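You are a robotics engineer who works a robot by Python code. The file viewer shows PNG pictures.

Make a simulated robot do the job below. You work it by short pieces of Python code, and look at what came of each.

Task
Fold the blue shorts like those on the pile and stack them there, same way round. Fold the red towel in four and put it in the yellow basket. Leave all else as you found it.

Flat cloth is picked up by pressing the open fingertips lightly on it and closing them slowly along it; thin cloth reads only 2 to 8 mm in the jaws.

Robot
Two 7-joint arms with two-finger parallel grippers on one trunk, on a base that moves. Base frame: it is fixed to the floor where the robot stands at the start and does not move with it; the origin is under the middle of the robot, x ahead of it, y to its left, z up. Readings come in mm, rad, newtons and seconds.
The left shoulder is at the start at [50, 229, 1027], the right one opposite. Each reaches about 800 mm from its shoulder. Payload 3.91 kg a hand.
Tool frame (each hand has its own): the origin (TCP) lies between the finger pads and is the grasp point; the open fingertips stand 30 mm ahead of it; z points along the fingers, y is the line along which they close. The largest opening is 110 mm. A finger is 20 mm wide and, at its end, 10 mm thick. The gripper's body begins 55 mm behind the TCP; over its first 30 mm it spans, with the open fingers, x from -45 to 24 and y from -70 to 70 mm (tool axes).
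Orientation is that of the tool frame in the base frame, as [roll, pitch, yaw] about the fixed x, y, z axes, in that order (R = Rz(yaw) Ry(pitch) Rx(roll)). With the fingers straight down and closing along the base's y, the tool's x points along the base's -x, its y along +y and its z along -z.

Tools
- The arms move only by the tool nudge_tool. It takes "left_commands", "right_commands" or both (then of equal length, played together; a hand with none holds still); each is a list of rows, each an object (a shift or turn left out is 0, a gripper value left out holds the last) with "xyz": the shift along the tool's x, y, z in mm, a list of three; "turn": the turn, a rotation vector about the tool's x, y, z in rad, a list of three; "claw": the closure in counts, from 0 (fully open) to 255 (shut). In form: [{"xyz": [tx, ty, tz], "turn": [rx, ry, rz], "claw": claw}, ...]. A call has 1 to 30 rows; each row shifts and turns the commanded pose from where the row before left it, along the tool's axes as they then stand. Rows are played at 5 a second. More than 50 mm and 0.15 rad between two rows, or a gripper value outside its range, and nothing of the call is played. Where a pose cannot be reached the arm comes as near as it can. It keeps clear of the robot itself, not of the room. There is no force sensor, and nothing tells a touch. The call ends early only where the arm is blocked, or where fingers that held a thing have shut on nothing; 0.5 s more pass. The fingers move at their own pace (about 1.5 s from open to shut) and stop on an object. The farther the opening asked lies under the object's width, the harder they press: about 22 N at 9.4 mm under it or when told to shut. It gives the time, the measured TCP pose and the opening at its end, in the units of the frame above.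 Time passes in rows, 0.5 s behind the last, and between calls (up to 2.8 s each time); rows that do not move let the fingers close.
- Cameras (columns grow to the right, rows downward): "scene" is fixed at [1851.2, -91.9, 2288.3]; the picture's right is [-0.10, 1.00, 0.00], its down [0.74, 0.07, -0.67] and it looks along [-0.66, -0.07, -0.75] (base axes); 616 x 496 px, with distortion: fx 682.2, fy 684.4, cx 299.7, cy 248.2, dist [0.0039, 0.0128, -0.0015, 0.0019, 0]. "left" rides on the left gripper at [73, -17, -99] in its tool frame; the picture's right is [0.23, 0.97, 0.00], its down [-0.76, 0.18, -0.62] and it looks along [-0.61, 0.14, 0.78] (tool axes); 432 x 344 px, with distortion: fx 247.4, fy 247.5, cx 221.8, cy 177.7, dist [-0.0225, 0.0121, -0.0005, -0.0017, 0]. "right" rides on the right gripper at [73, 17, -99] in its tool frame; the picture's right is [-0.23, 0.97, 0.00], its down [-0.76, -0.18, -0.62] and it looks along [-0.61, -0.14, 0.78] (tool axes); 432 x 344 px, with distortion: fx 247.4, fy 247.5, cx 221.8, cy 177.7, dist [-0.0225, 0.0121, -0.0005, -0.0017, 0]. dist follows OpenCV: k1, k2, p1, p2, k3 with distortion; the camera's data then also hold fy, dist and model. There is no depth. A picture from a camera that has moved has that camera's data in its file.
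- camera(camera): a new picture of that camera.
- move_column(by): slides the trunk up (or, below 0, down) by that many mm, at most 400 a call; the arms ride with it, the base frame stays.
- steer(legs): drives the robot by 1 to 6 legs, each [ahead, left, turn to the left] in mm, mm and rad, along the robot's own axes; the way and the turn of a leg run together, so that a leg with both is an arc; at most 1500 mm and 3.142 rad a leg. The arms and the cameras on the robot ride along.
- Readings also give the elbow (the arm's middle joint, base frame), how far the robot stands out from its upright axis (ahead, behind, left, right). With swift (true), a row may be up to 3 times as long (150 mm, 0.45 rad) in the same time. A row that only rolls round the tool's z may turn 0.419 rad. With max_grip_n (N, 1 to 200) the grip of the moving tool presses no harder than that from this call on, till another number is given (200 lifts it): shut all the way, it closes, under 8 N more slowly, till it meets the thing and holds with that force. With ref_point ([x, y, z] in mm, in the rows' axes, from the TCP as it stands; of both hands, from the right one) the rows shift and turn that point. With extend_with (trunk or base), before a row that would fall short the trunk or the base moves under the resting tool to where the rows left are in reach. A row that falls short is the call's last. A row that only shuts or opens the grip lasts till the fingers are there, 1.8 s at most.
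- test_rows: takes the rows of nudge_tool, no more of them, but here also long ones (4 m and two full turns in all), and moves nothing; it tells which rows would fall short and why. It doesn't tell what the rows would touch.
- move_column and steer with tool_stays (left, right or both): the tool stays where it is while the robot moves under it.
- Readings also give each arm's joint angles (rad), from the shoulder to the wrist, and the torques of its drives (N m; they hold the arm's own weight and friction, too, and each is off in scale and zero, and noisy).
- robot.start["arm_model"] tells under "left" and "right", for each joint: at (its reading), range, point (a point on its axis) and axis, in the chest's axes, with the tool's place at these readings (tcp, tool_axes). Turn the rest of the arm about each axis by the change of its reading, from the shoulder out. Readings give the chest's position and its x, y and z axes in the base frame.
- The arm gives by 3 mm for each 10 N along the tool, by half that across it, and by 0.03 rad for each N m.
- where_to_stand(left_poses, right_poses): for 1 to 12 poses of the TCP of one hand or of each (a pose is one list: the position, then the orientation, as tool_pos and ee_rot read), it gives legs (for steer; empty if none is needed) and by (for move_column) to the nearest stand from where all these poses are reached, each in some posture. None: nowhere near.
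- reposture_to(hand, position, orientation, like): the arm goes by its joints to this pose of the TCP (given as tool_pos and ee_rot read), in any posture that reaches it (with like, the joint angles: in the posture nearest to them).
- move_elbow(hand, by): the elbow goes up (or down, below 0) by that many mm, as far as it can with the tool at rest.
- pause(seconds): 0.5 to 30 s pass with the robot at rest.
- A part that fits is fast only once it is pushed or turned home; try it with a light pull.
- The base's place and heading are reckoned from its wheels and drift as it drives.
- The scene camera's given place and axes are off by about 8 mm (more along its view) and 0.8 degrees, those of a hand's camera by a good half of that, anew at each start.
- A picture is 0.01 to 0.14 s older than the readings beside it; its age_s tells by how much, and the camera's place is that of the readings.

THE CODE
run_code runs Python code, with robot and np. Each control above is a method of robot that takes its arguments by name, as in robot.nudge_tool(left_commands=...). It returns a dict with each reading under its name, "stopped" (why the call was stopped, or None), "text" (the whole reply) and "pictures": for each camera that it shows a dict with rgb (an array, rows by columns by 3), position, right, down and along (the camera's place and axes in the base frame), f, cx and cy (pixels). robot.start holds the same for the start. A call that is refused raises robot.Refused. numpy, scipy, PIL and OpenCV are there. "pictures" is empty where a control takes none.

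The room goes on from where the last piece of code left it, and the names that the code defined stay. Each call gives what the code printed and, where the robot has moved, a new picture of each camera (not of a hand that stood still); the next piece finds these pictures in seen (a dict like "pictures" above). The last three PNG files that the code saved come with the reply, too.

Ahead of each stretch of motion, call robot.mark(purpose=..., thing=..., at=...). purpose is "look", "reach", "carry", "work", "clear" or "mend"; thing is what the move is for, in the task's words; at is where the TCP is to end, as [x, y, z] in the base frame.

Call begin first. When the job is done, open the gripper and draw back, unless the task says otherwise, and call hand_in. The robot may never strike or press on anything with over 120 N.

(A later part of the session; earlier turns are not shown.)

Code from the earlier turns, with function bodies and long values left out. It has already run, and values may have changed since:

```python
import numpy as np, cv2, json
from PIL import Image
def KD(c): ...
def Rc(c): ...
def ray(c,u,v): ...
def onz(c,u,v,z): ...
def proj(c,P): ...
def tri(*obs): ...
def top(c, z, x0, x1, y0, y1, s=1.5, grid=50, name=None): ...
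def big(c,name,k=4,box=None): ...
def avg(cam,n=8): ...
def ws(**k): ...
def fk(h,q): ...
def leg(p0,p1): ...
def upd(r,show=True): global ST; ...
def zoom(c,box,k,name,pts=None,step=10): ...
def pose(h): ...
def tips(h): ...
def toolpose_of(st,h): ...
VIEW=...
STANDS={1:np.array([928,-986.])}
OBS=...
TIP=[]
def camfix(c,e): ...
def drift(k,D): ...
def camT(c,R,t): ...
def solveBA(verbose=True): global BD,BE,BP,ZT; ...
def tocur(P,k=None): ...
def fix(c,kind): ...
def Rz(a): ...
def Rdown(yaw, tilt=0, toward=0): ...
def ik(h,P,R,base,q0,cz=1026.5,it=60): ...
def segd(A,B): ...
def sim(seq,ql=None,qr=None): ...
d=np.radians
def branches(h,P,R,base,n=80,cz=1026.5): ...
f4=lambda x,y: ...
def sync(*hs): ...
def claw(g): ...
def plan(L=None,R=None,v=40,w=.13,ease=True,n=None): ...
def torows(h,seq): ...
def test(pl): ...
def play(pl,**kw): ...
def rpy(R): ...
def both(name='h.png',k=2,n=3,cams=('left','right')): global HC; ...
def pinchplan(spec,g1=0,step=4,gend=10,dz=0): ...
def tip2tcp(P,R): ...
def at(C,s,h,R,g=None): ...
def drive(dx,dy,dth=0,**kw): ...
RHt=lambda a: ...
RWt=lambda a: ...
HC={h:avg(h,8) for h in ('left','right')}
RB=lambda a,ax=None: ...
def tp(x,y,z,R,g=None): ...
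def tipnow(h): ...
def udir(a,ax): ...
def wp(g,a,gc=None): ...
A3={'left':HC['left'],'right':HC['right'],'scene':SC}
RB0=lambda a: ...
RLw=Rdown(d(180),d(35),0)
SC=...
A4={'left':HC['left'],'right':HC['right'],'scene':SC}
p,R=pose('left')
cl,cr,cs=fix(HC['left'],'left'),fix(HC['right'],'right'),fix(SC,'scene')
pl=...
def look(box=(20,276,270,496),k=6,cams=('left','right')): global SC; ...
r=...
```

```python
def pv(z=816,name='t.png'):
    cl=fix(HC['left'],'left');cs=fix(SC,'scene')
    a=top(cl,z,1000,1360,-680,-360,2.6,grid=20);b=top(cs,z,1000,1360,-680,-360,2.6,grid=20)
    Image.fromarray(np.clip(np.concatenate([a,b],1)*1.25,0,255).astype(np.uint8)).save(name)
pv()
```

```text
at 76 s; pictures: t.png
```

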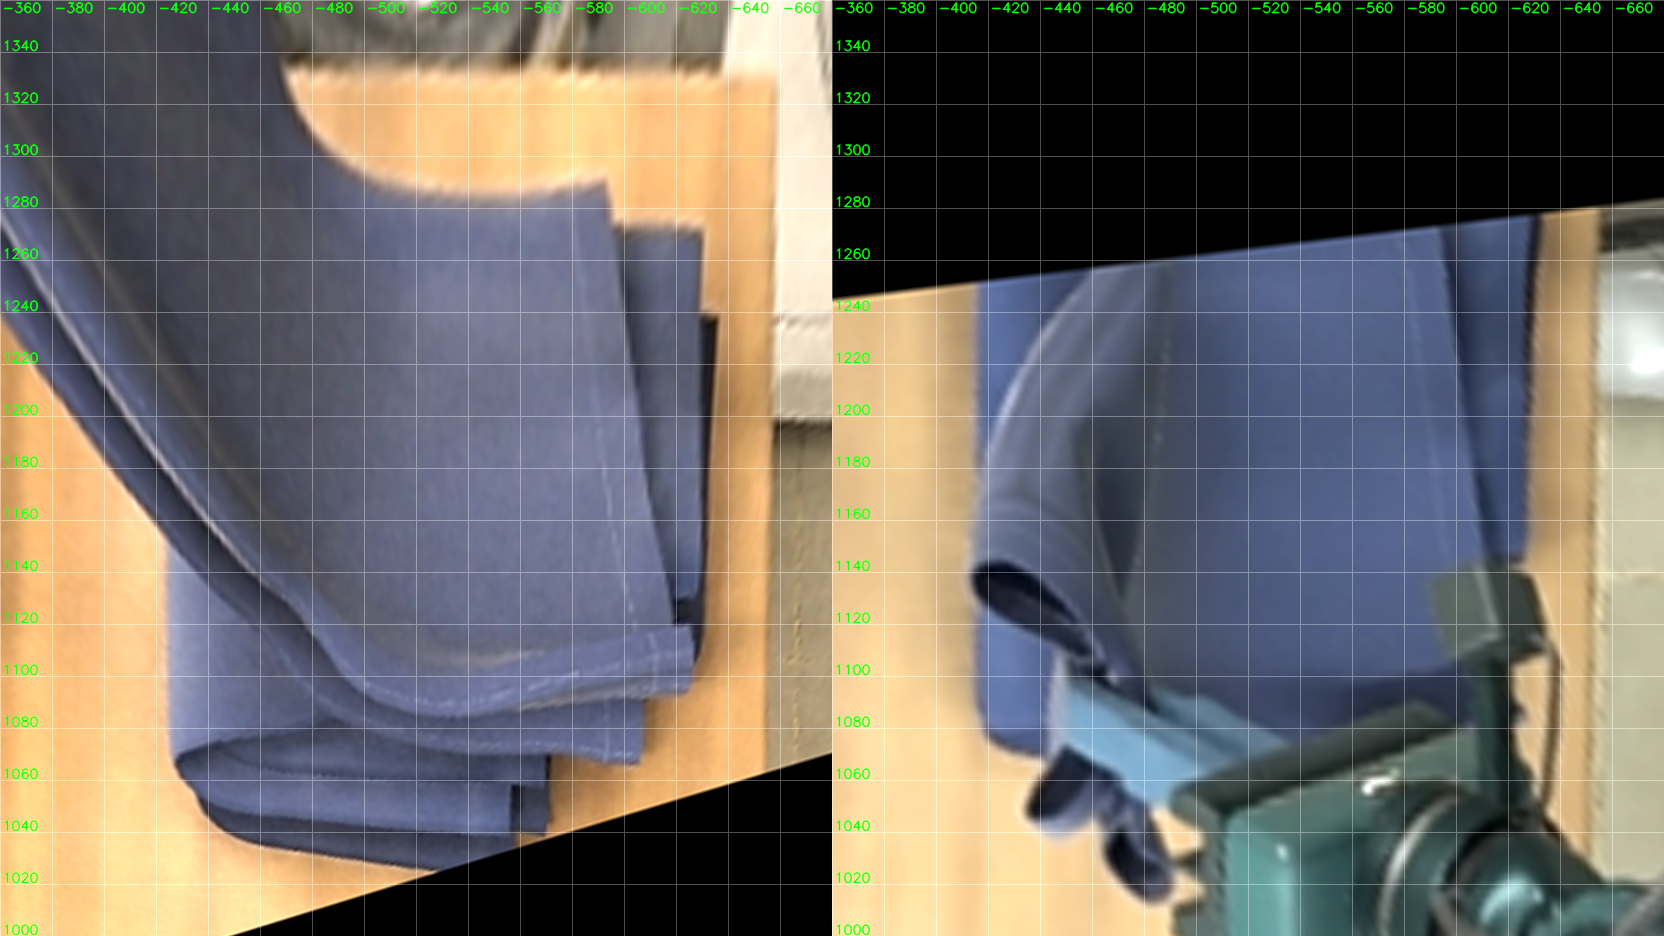

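```python
pl=plan(R=[tp(1184,-340,1000,RB(32,d(-4)))],v=18)
r=play(pl);look();pv()
```

```text
["right joints allow a turn about the tool's z of: [3.665, -2.269]"]
right [1182.5 -355.6 1025.6] err [-0.4  0.3  0.2] [-0.002  0.004 -0.   ] gap 7.4 q [1.651, 0.36, -1.777, 1.089, 1.274, -1.087, -0.62] tq [17.84, 0.44, 6.11, -0.72, -0.65, 0.45, 0.03]
t 77.2 chest [1054.1, -1044.8, 1200.7]
at 77 s; pictures: scene, right, h.png, z.png, t.png
```

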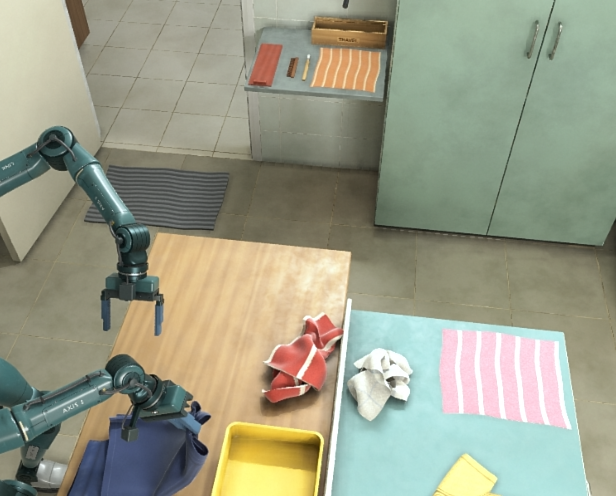

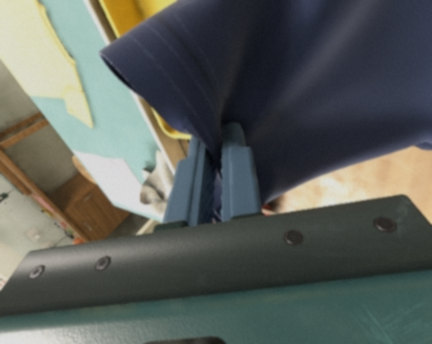

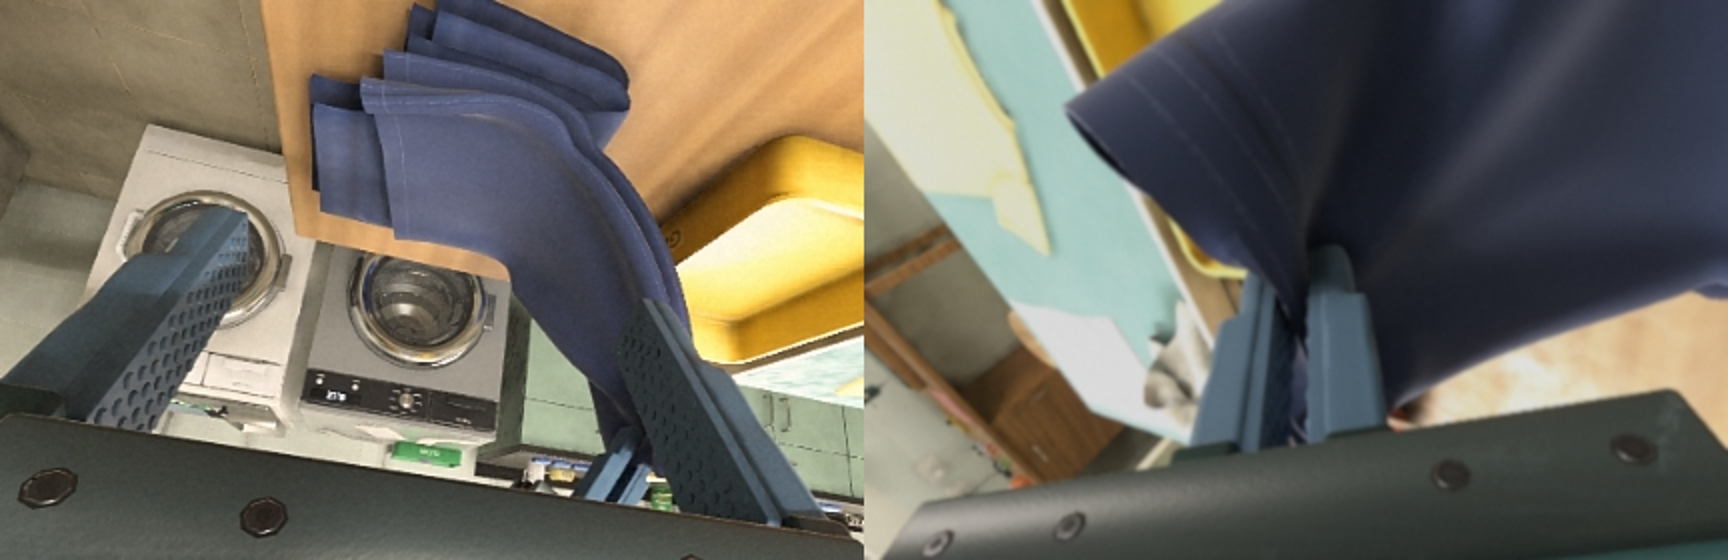

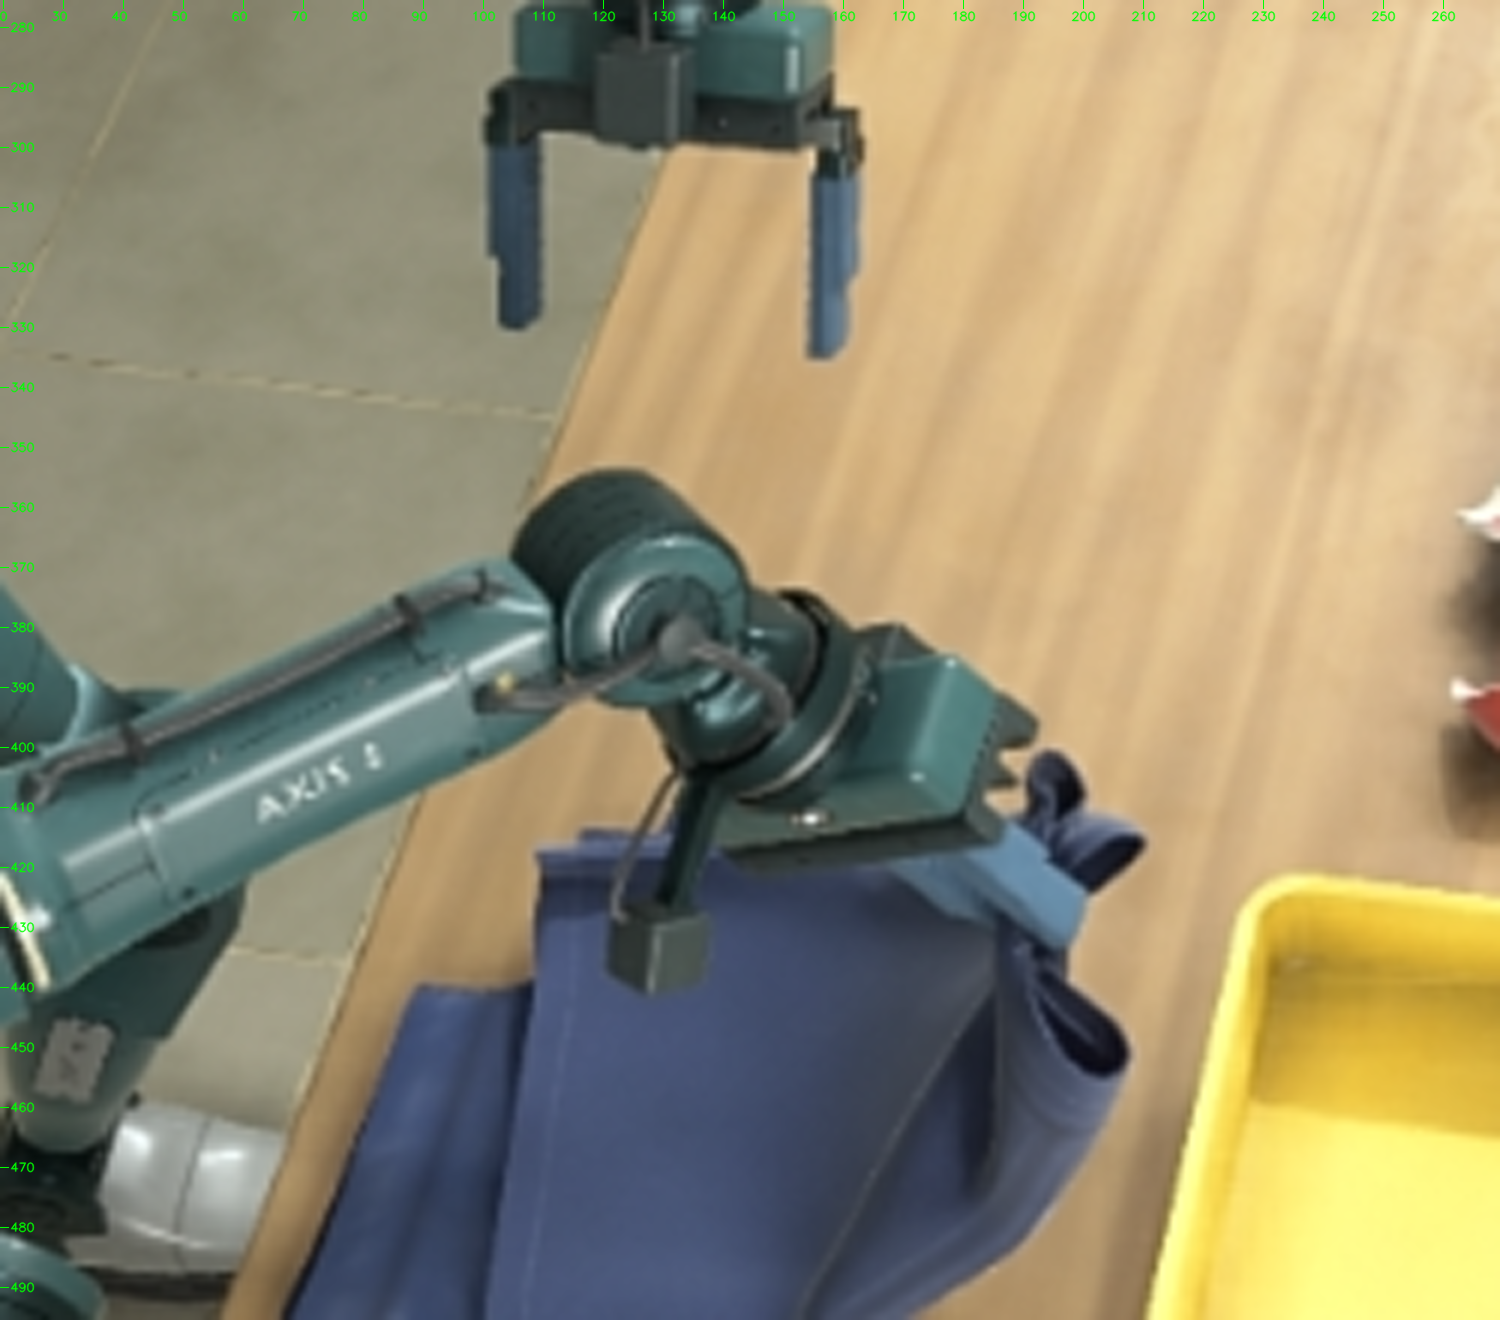

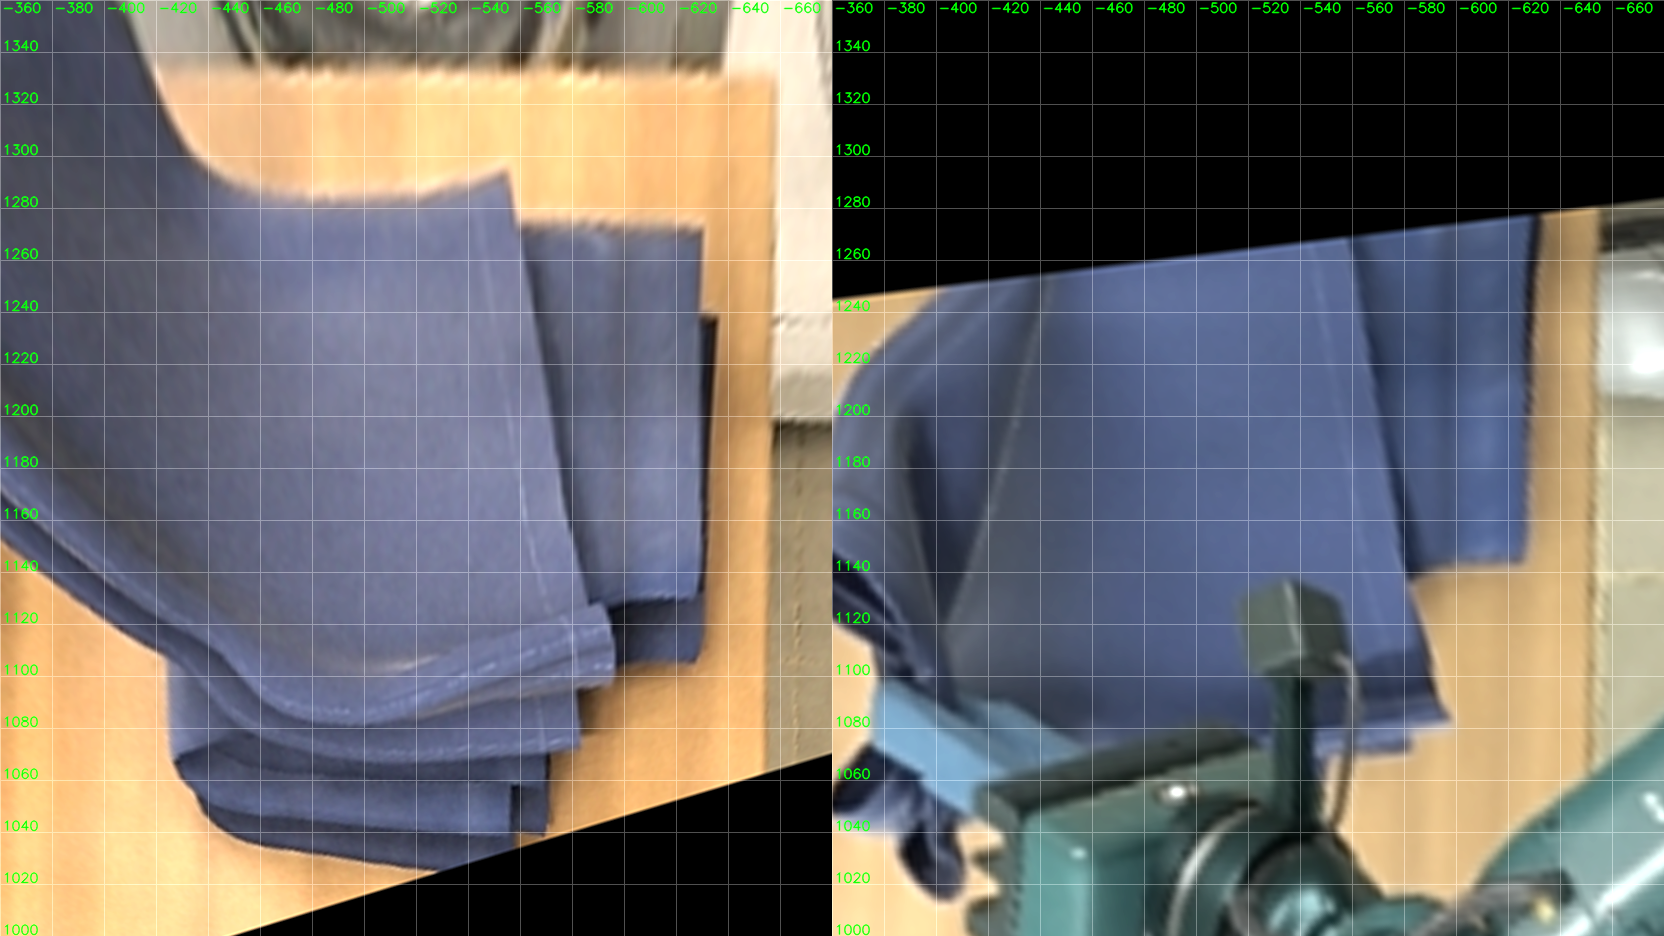

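```python
robot.mark(purpose='work',thing='blue shorts',at=[1193,-602,862])
pl=plan(R=[tp(1186,-395,985,RB(33,d(-3))),tp(1189,-455,965,RB(35,d(-2))),tp(1191,-515,928,RB(37,d(-1)))],v=22)
r=play(pl);look()
```

```text
["right joints allow a turn about the tool's z of: [4.363, -3.491]"]
right [1190.4 -533.2  952.5] err [-0.3 -0.1  0.5] [-0.003  0.004 -0.002] gap 7.4 q [1.614, 0.7, -1.941, 1.991, 0.775, -1.18, 0.031] tq [12.52, 0.27, 6.3, 0.17, -0.6, -0.09, -0.06]
t 79.8 chest [1054.2, -1044.6, 1199.0]
at 80 s; pictures: scene, right, h.png, z.png
```

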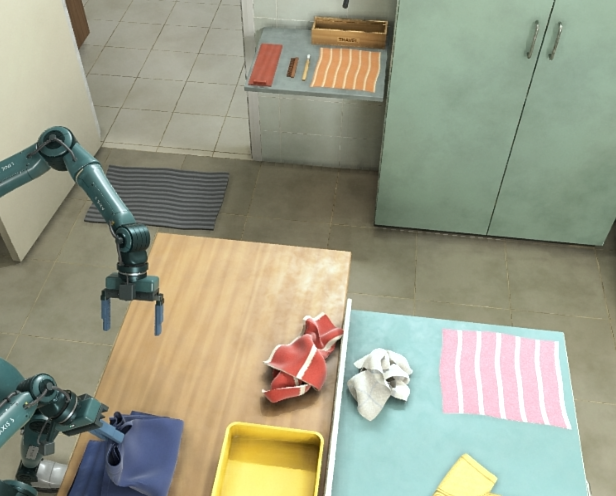

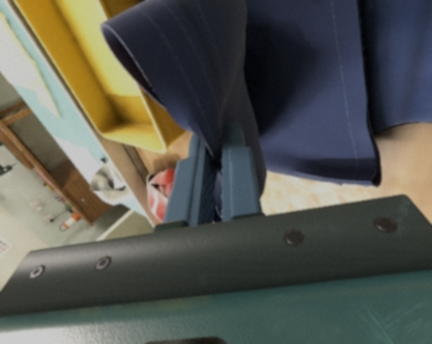

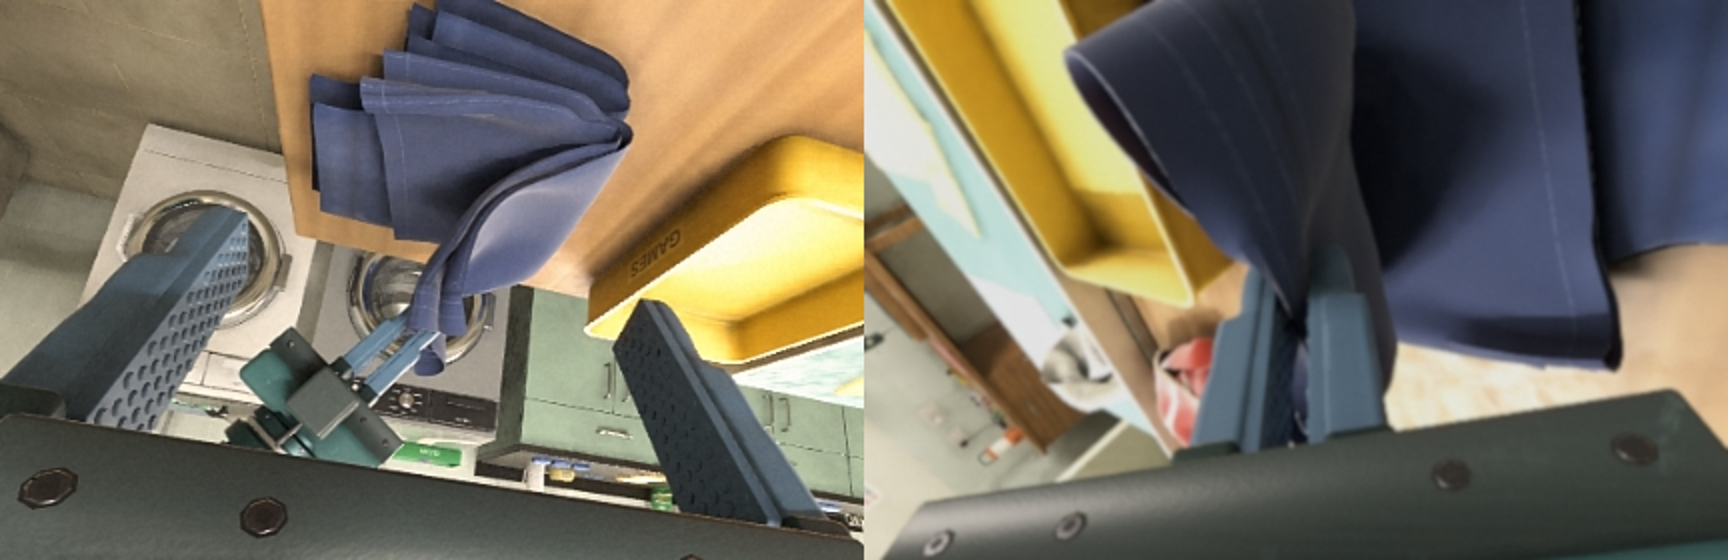

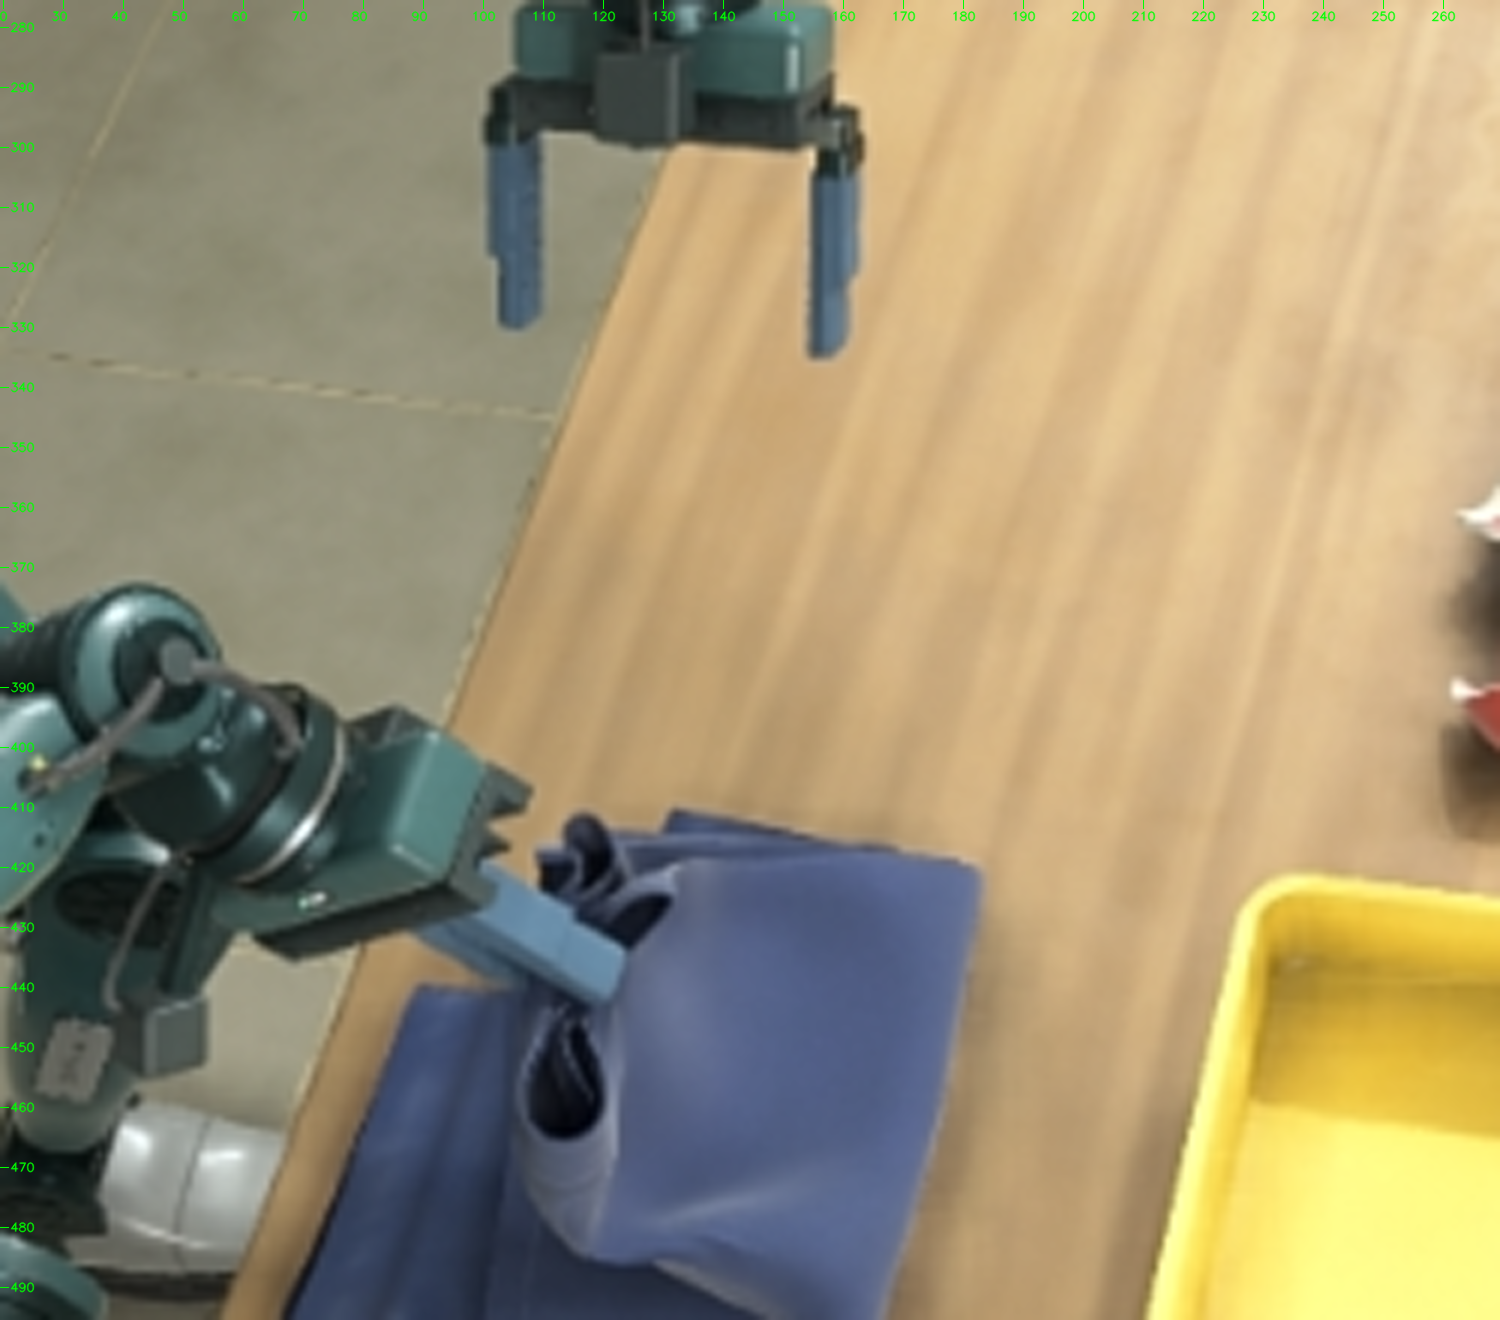

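```python
pl=plan(R=[tp(1192,-560,885,RB(39,0.)),tp(1193,-582,843,RB(40,0.))],v=18)
r=play(pl);look();big(HC['left'],'l.png',6,(110,0,340,200))
```

```text
["right joints allow a turn about the tool's z of: [4.189, -3.665]"]
right [1192.3 -601.   865.5] err [-0.7  0.3 -0.5] [-0.002  0.    -0.002] gap 7.4 q [1.379, 0.702, -2.063, 2.1, 0.353, -1.244, 0.291] tq [10.4, 1.15, 4.89, 2.28, -0.77, -0.29, 0.01]
t 82.4 chest [1054.1, -1044.7, 1202.0]
at 83 s; pictures: scene, right, h.png, z.png, l.png
```

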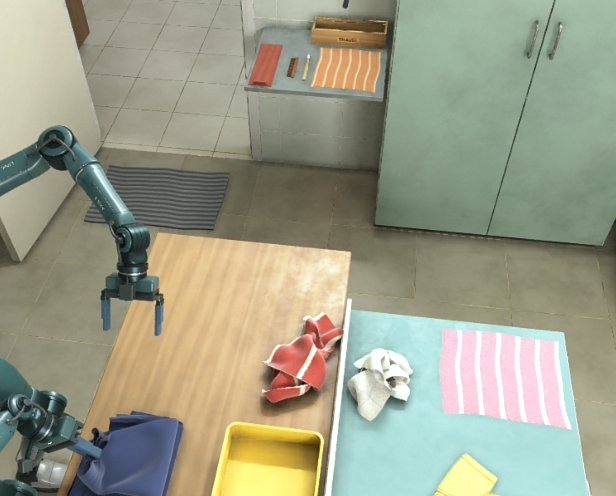

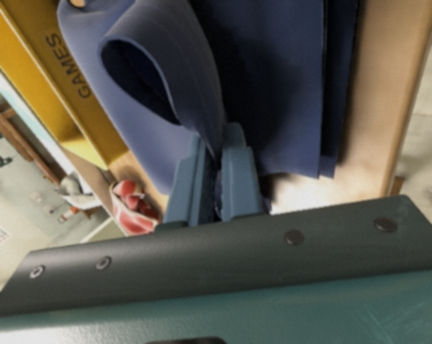

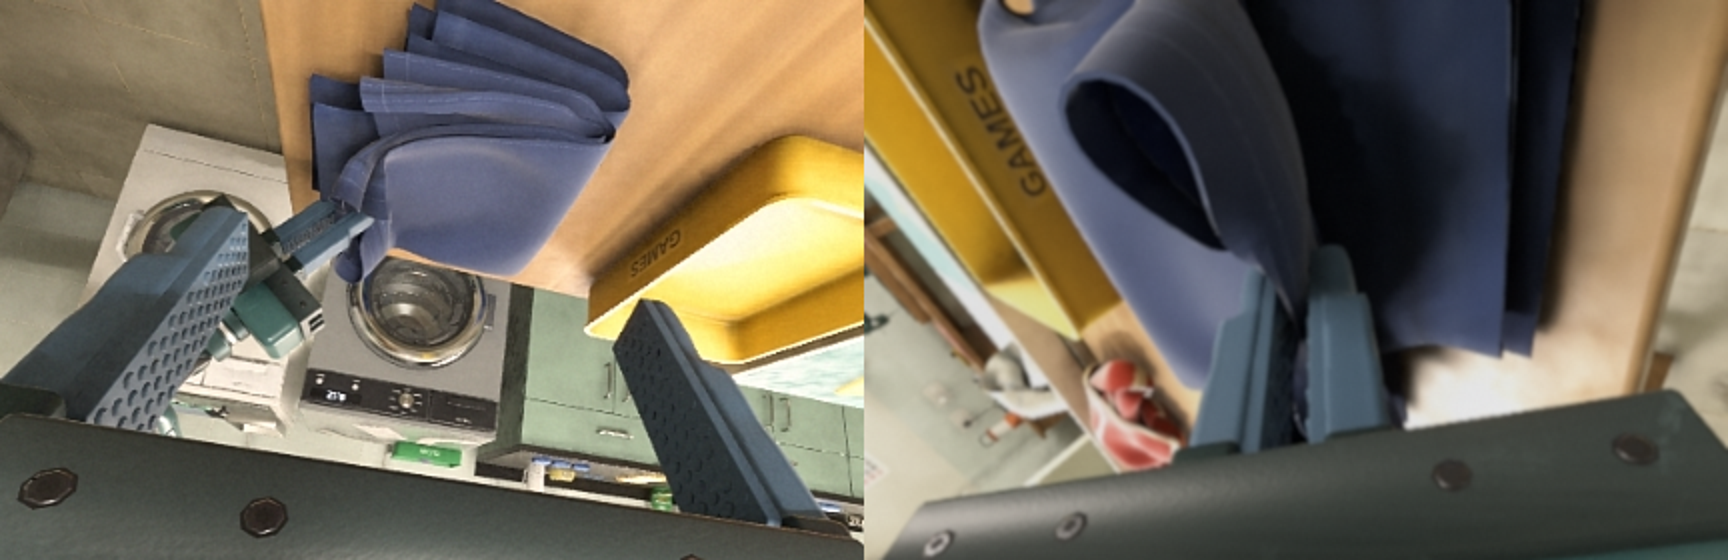

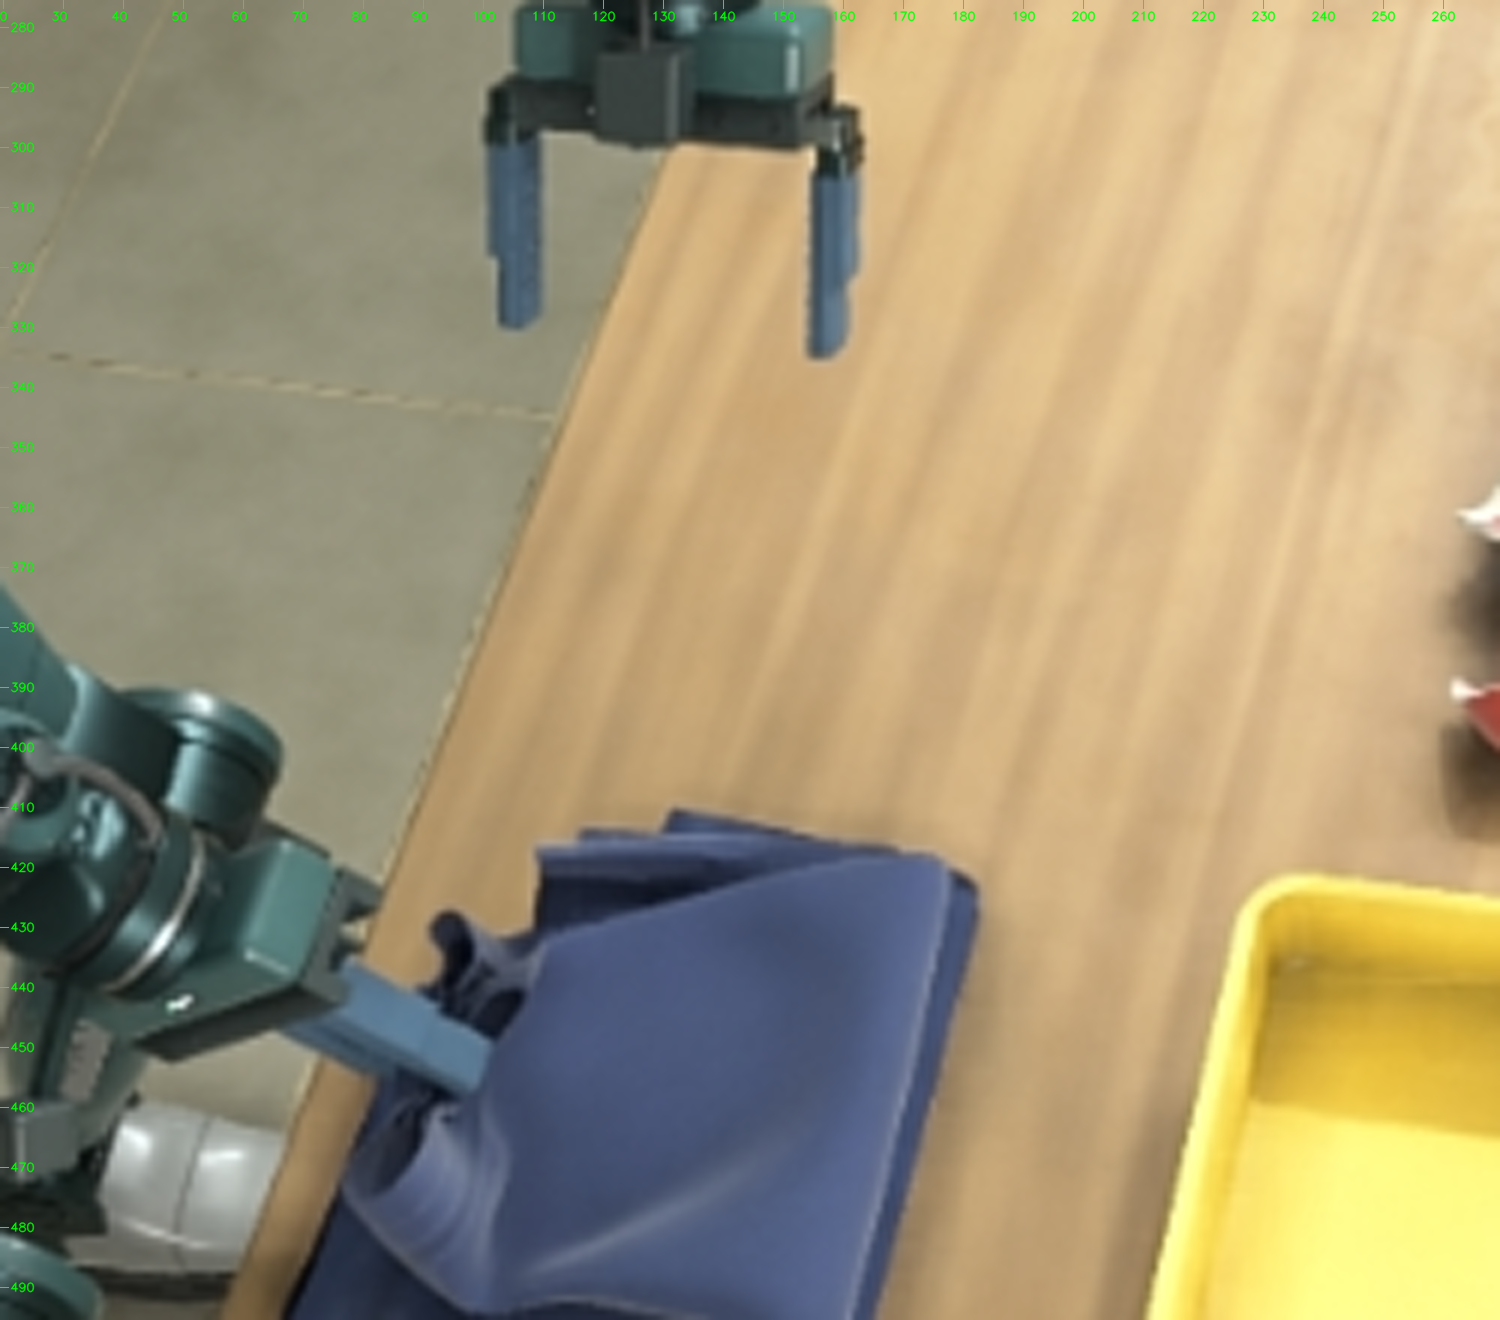

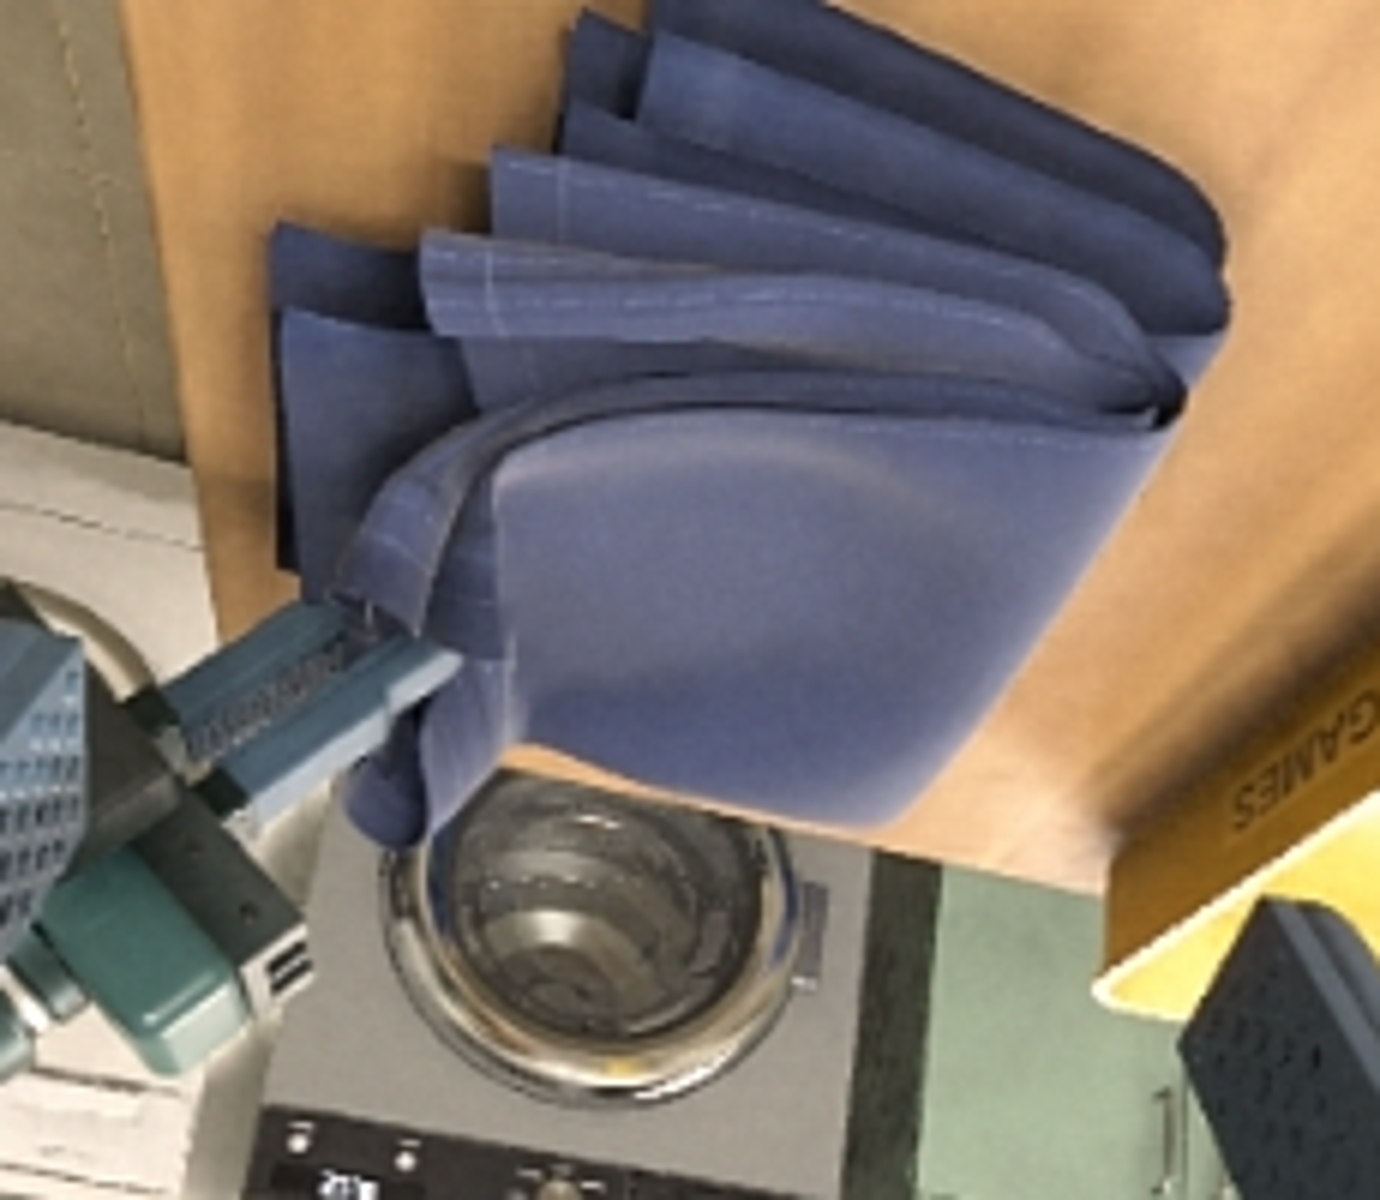

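```python
robot.mark(purpose='clear',thing='blue shorts',at=[1193,-660,925])
pl=plan(R=[tp(1193,-586,842,RB0(38),24),tp(1193,-600,842,RB0(32),48),tp(1193,-628,850,RB0(24),60),tp(1193,-650,895,RB0(15),60)],v=13,w=.06)
r=test(pl)
if 'every row' in r['text']:
    r=play(pl);look();big(HC['left'],'l.png',6,(110,0,340,200))
```

```text
10 rows; test: every row is in reach
["right joints allow a turn about the tool's z of: [3.142, -3.316]"]
right [1193.  -657.6  923.5] err [ 0.   0.2 -0.5] [ 0.002 -0.    -0.003] gap 60.7 q [1.593, 0.768, -1.95, 2.213, 1.084, -1.267, 0.019] tq [11.28, 0.31, 5.55, 1.37, -0.33, -0.08, -0.01]
t 85.0 chest [1054.3, -1044.6, 1201.2]
at 85 s; pictures: scene, right, h.png, z.png, l.png
```

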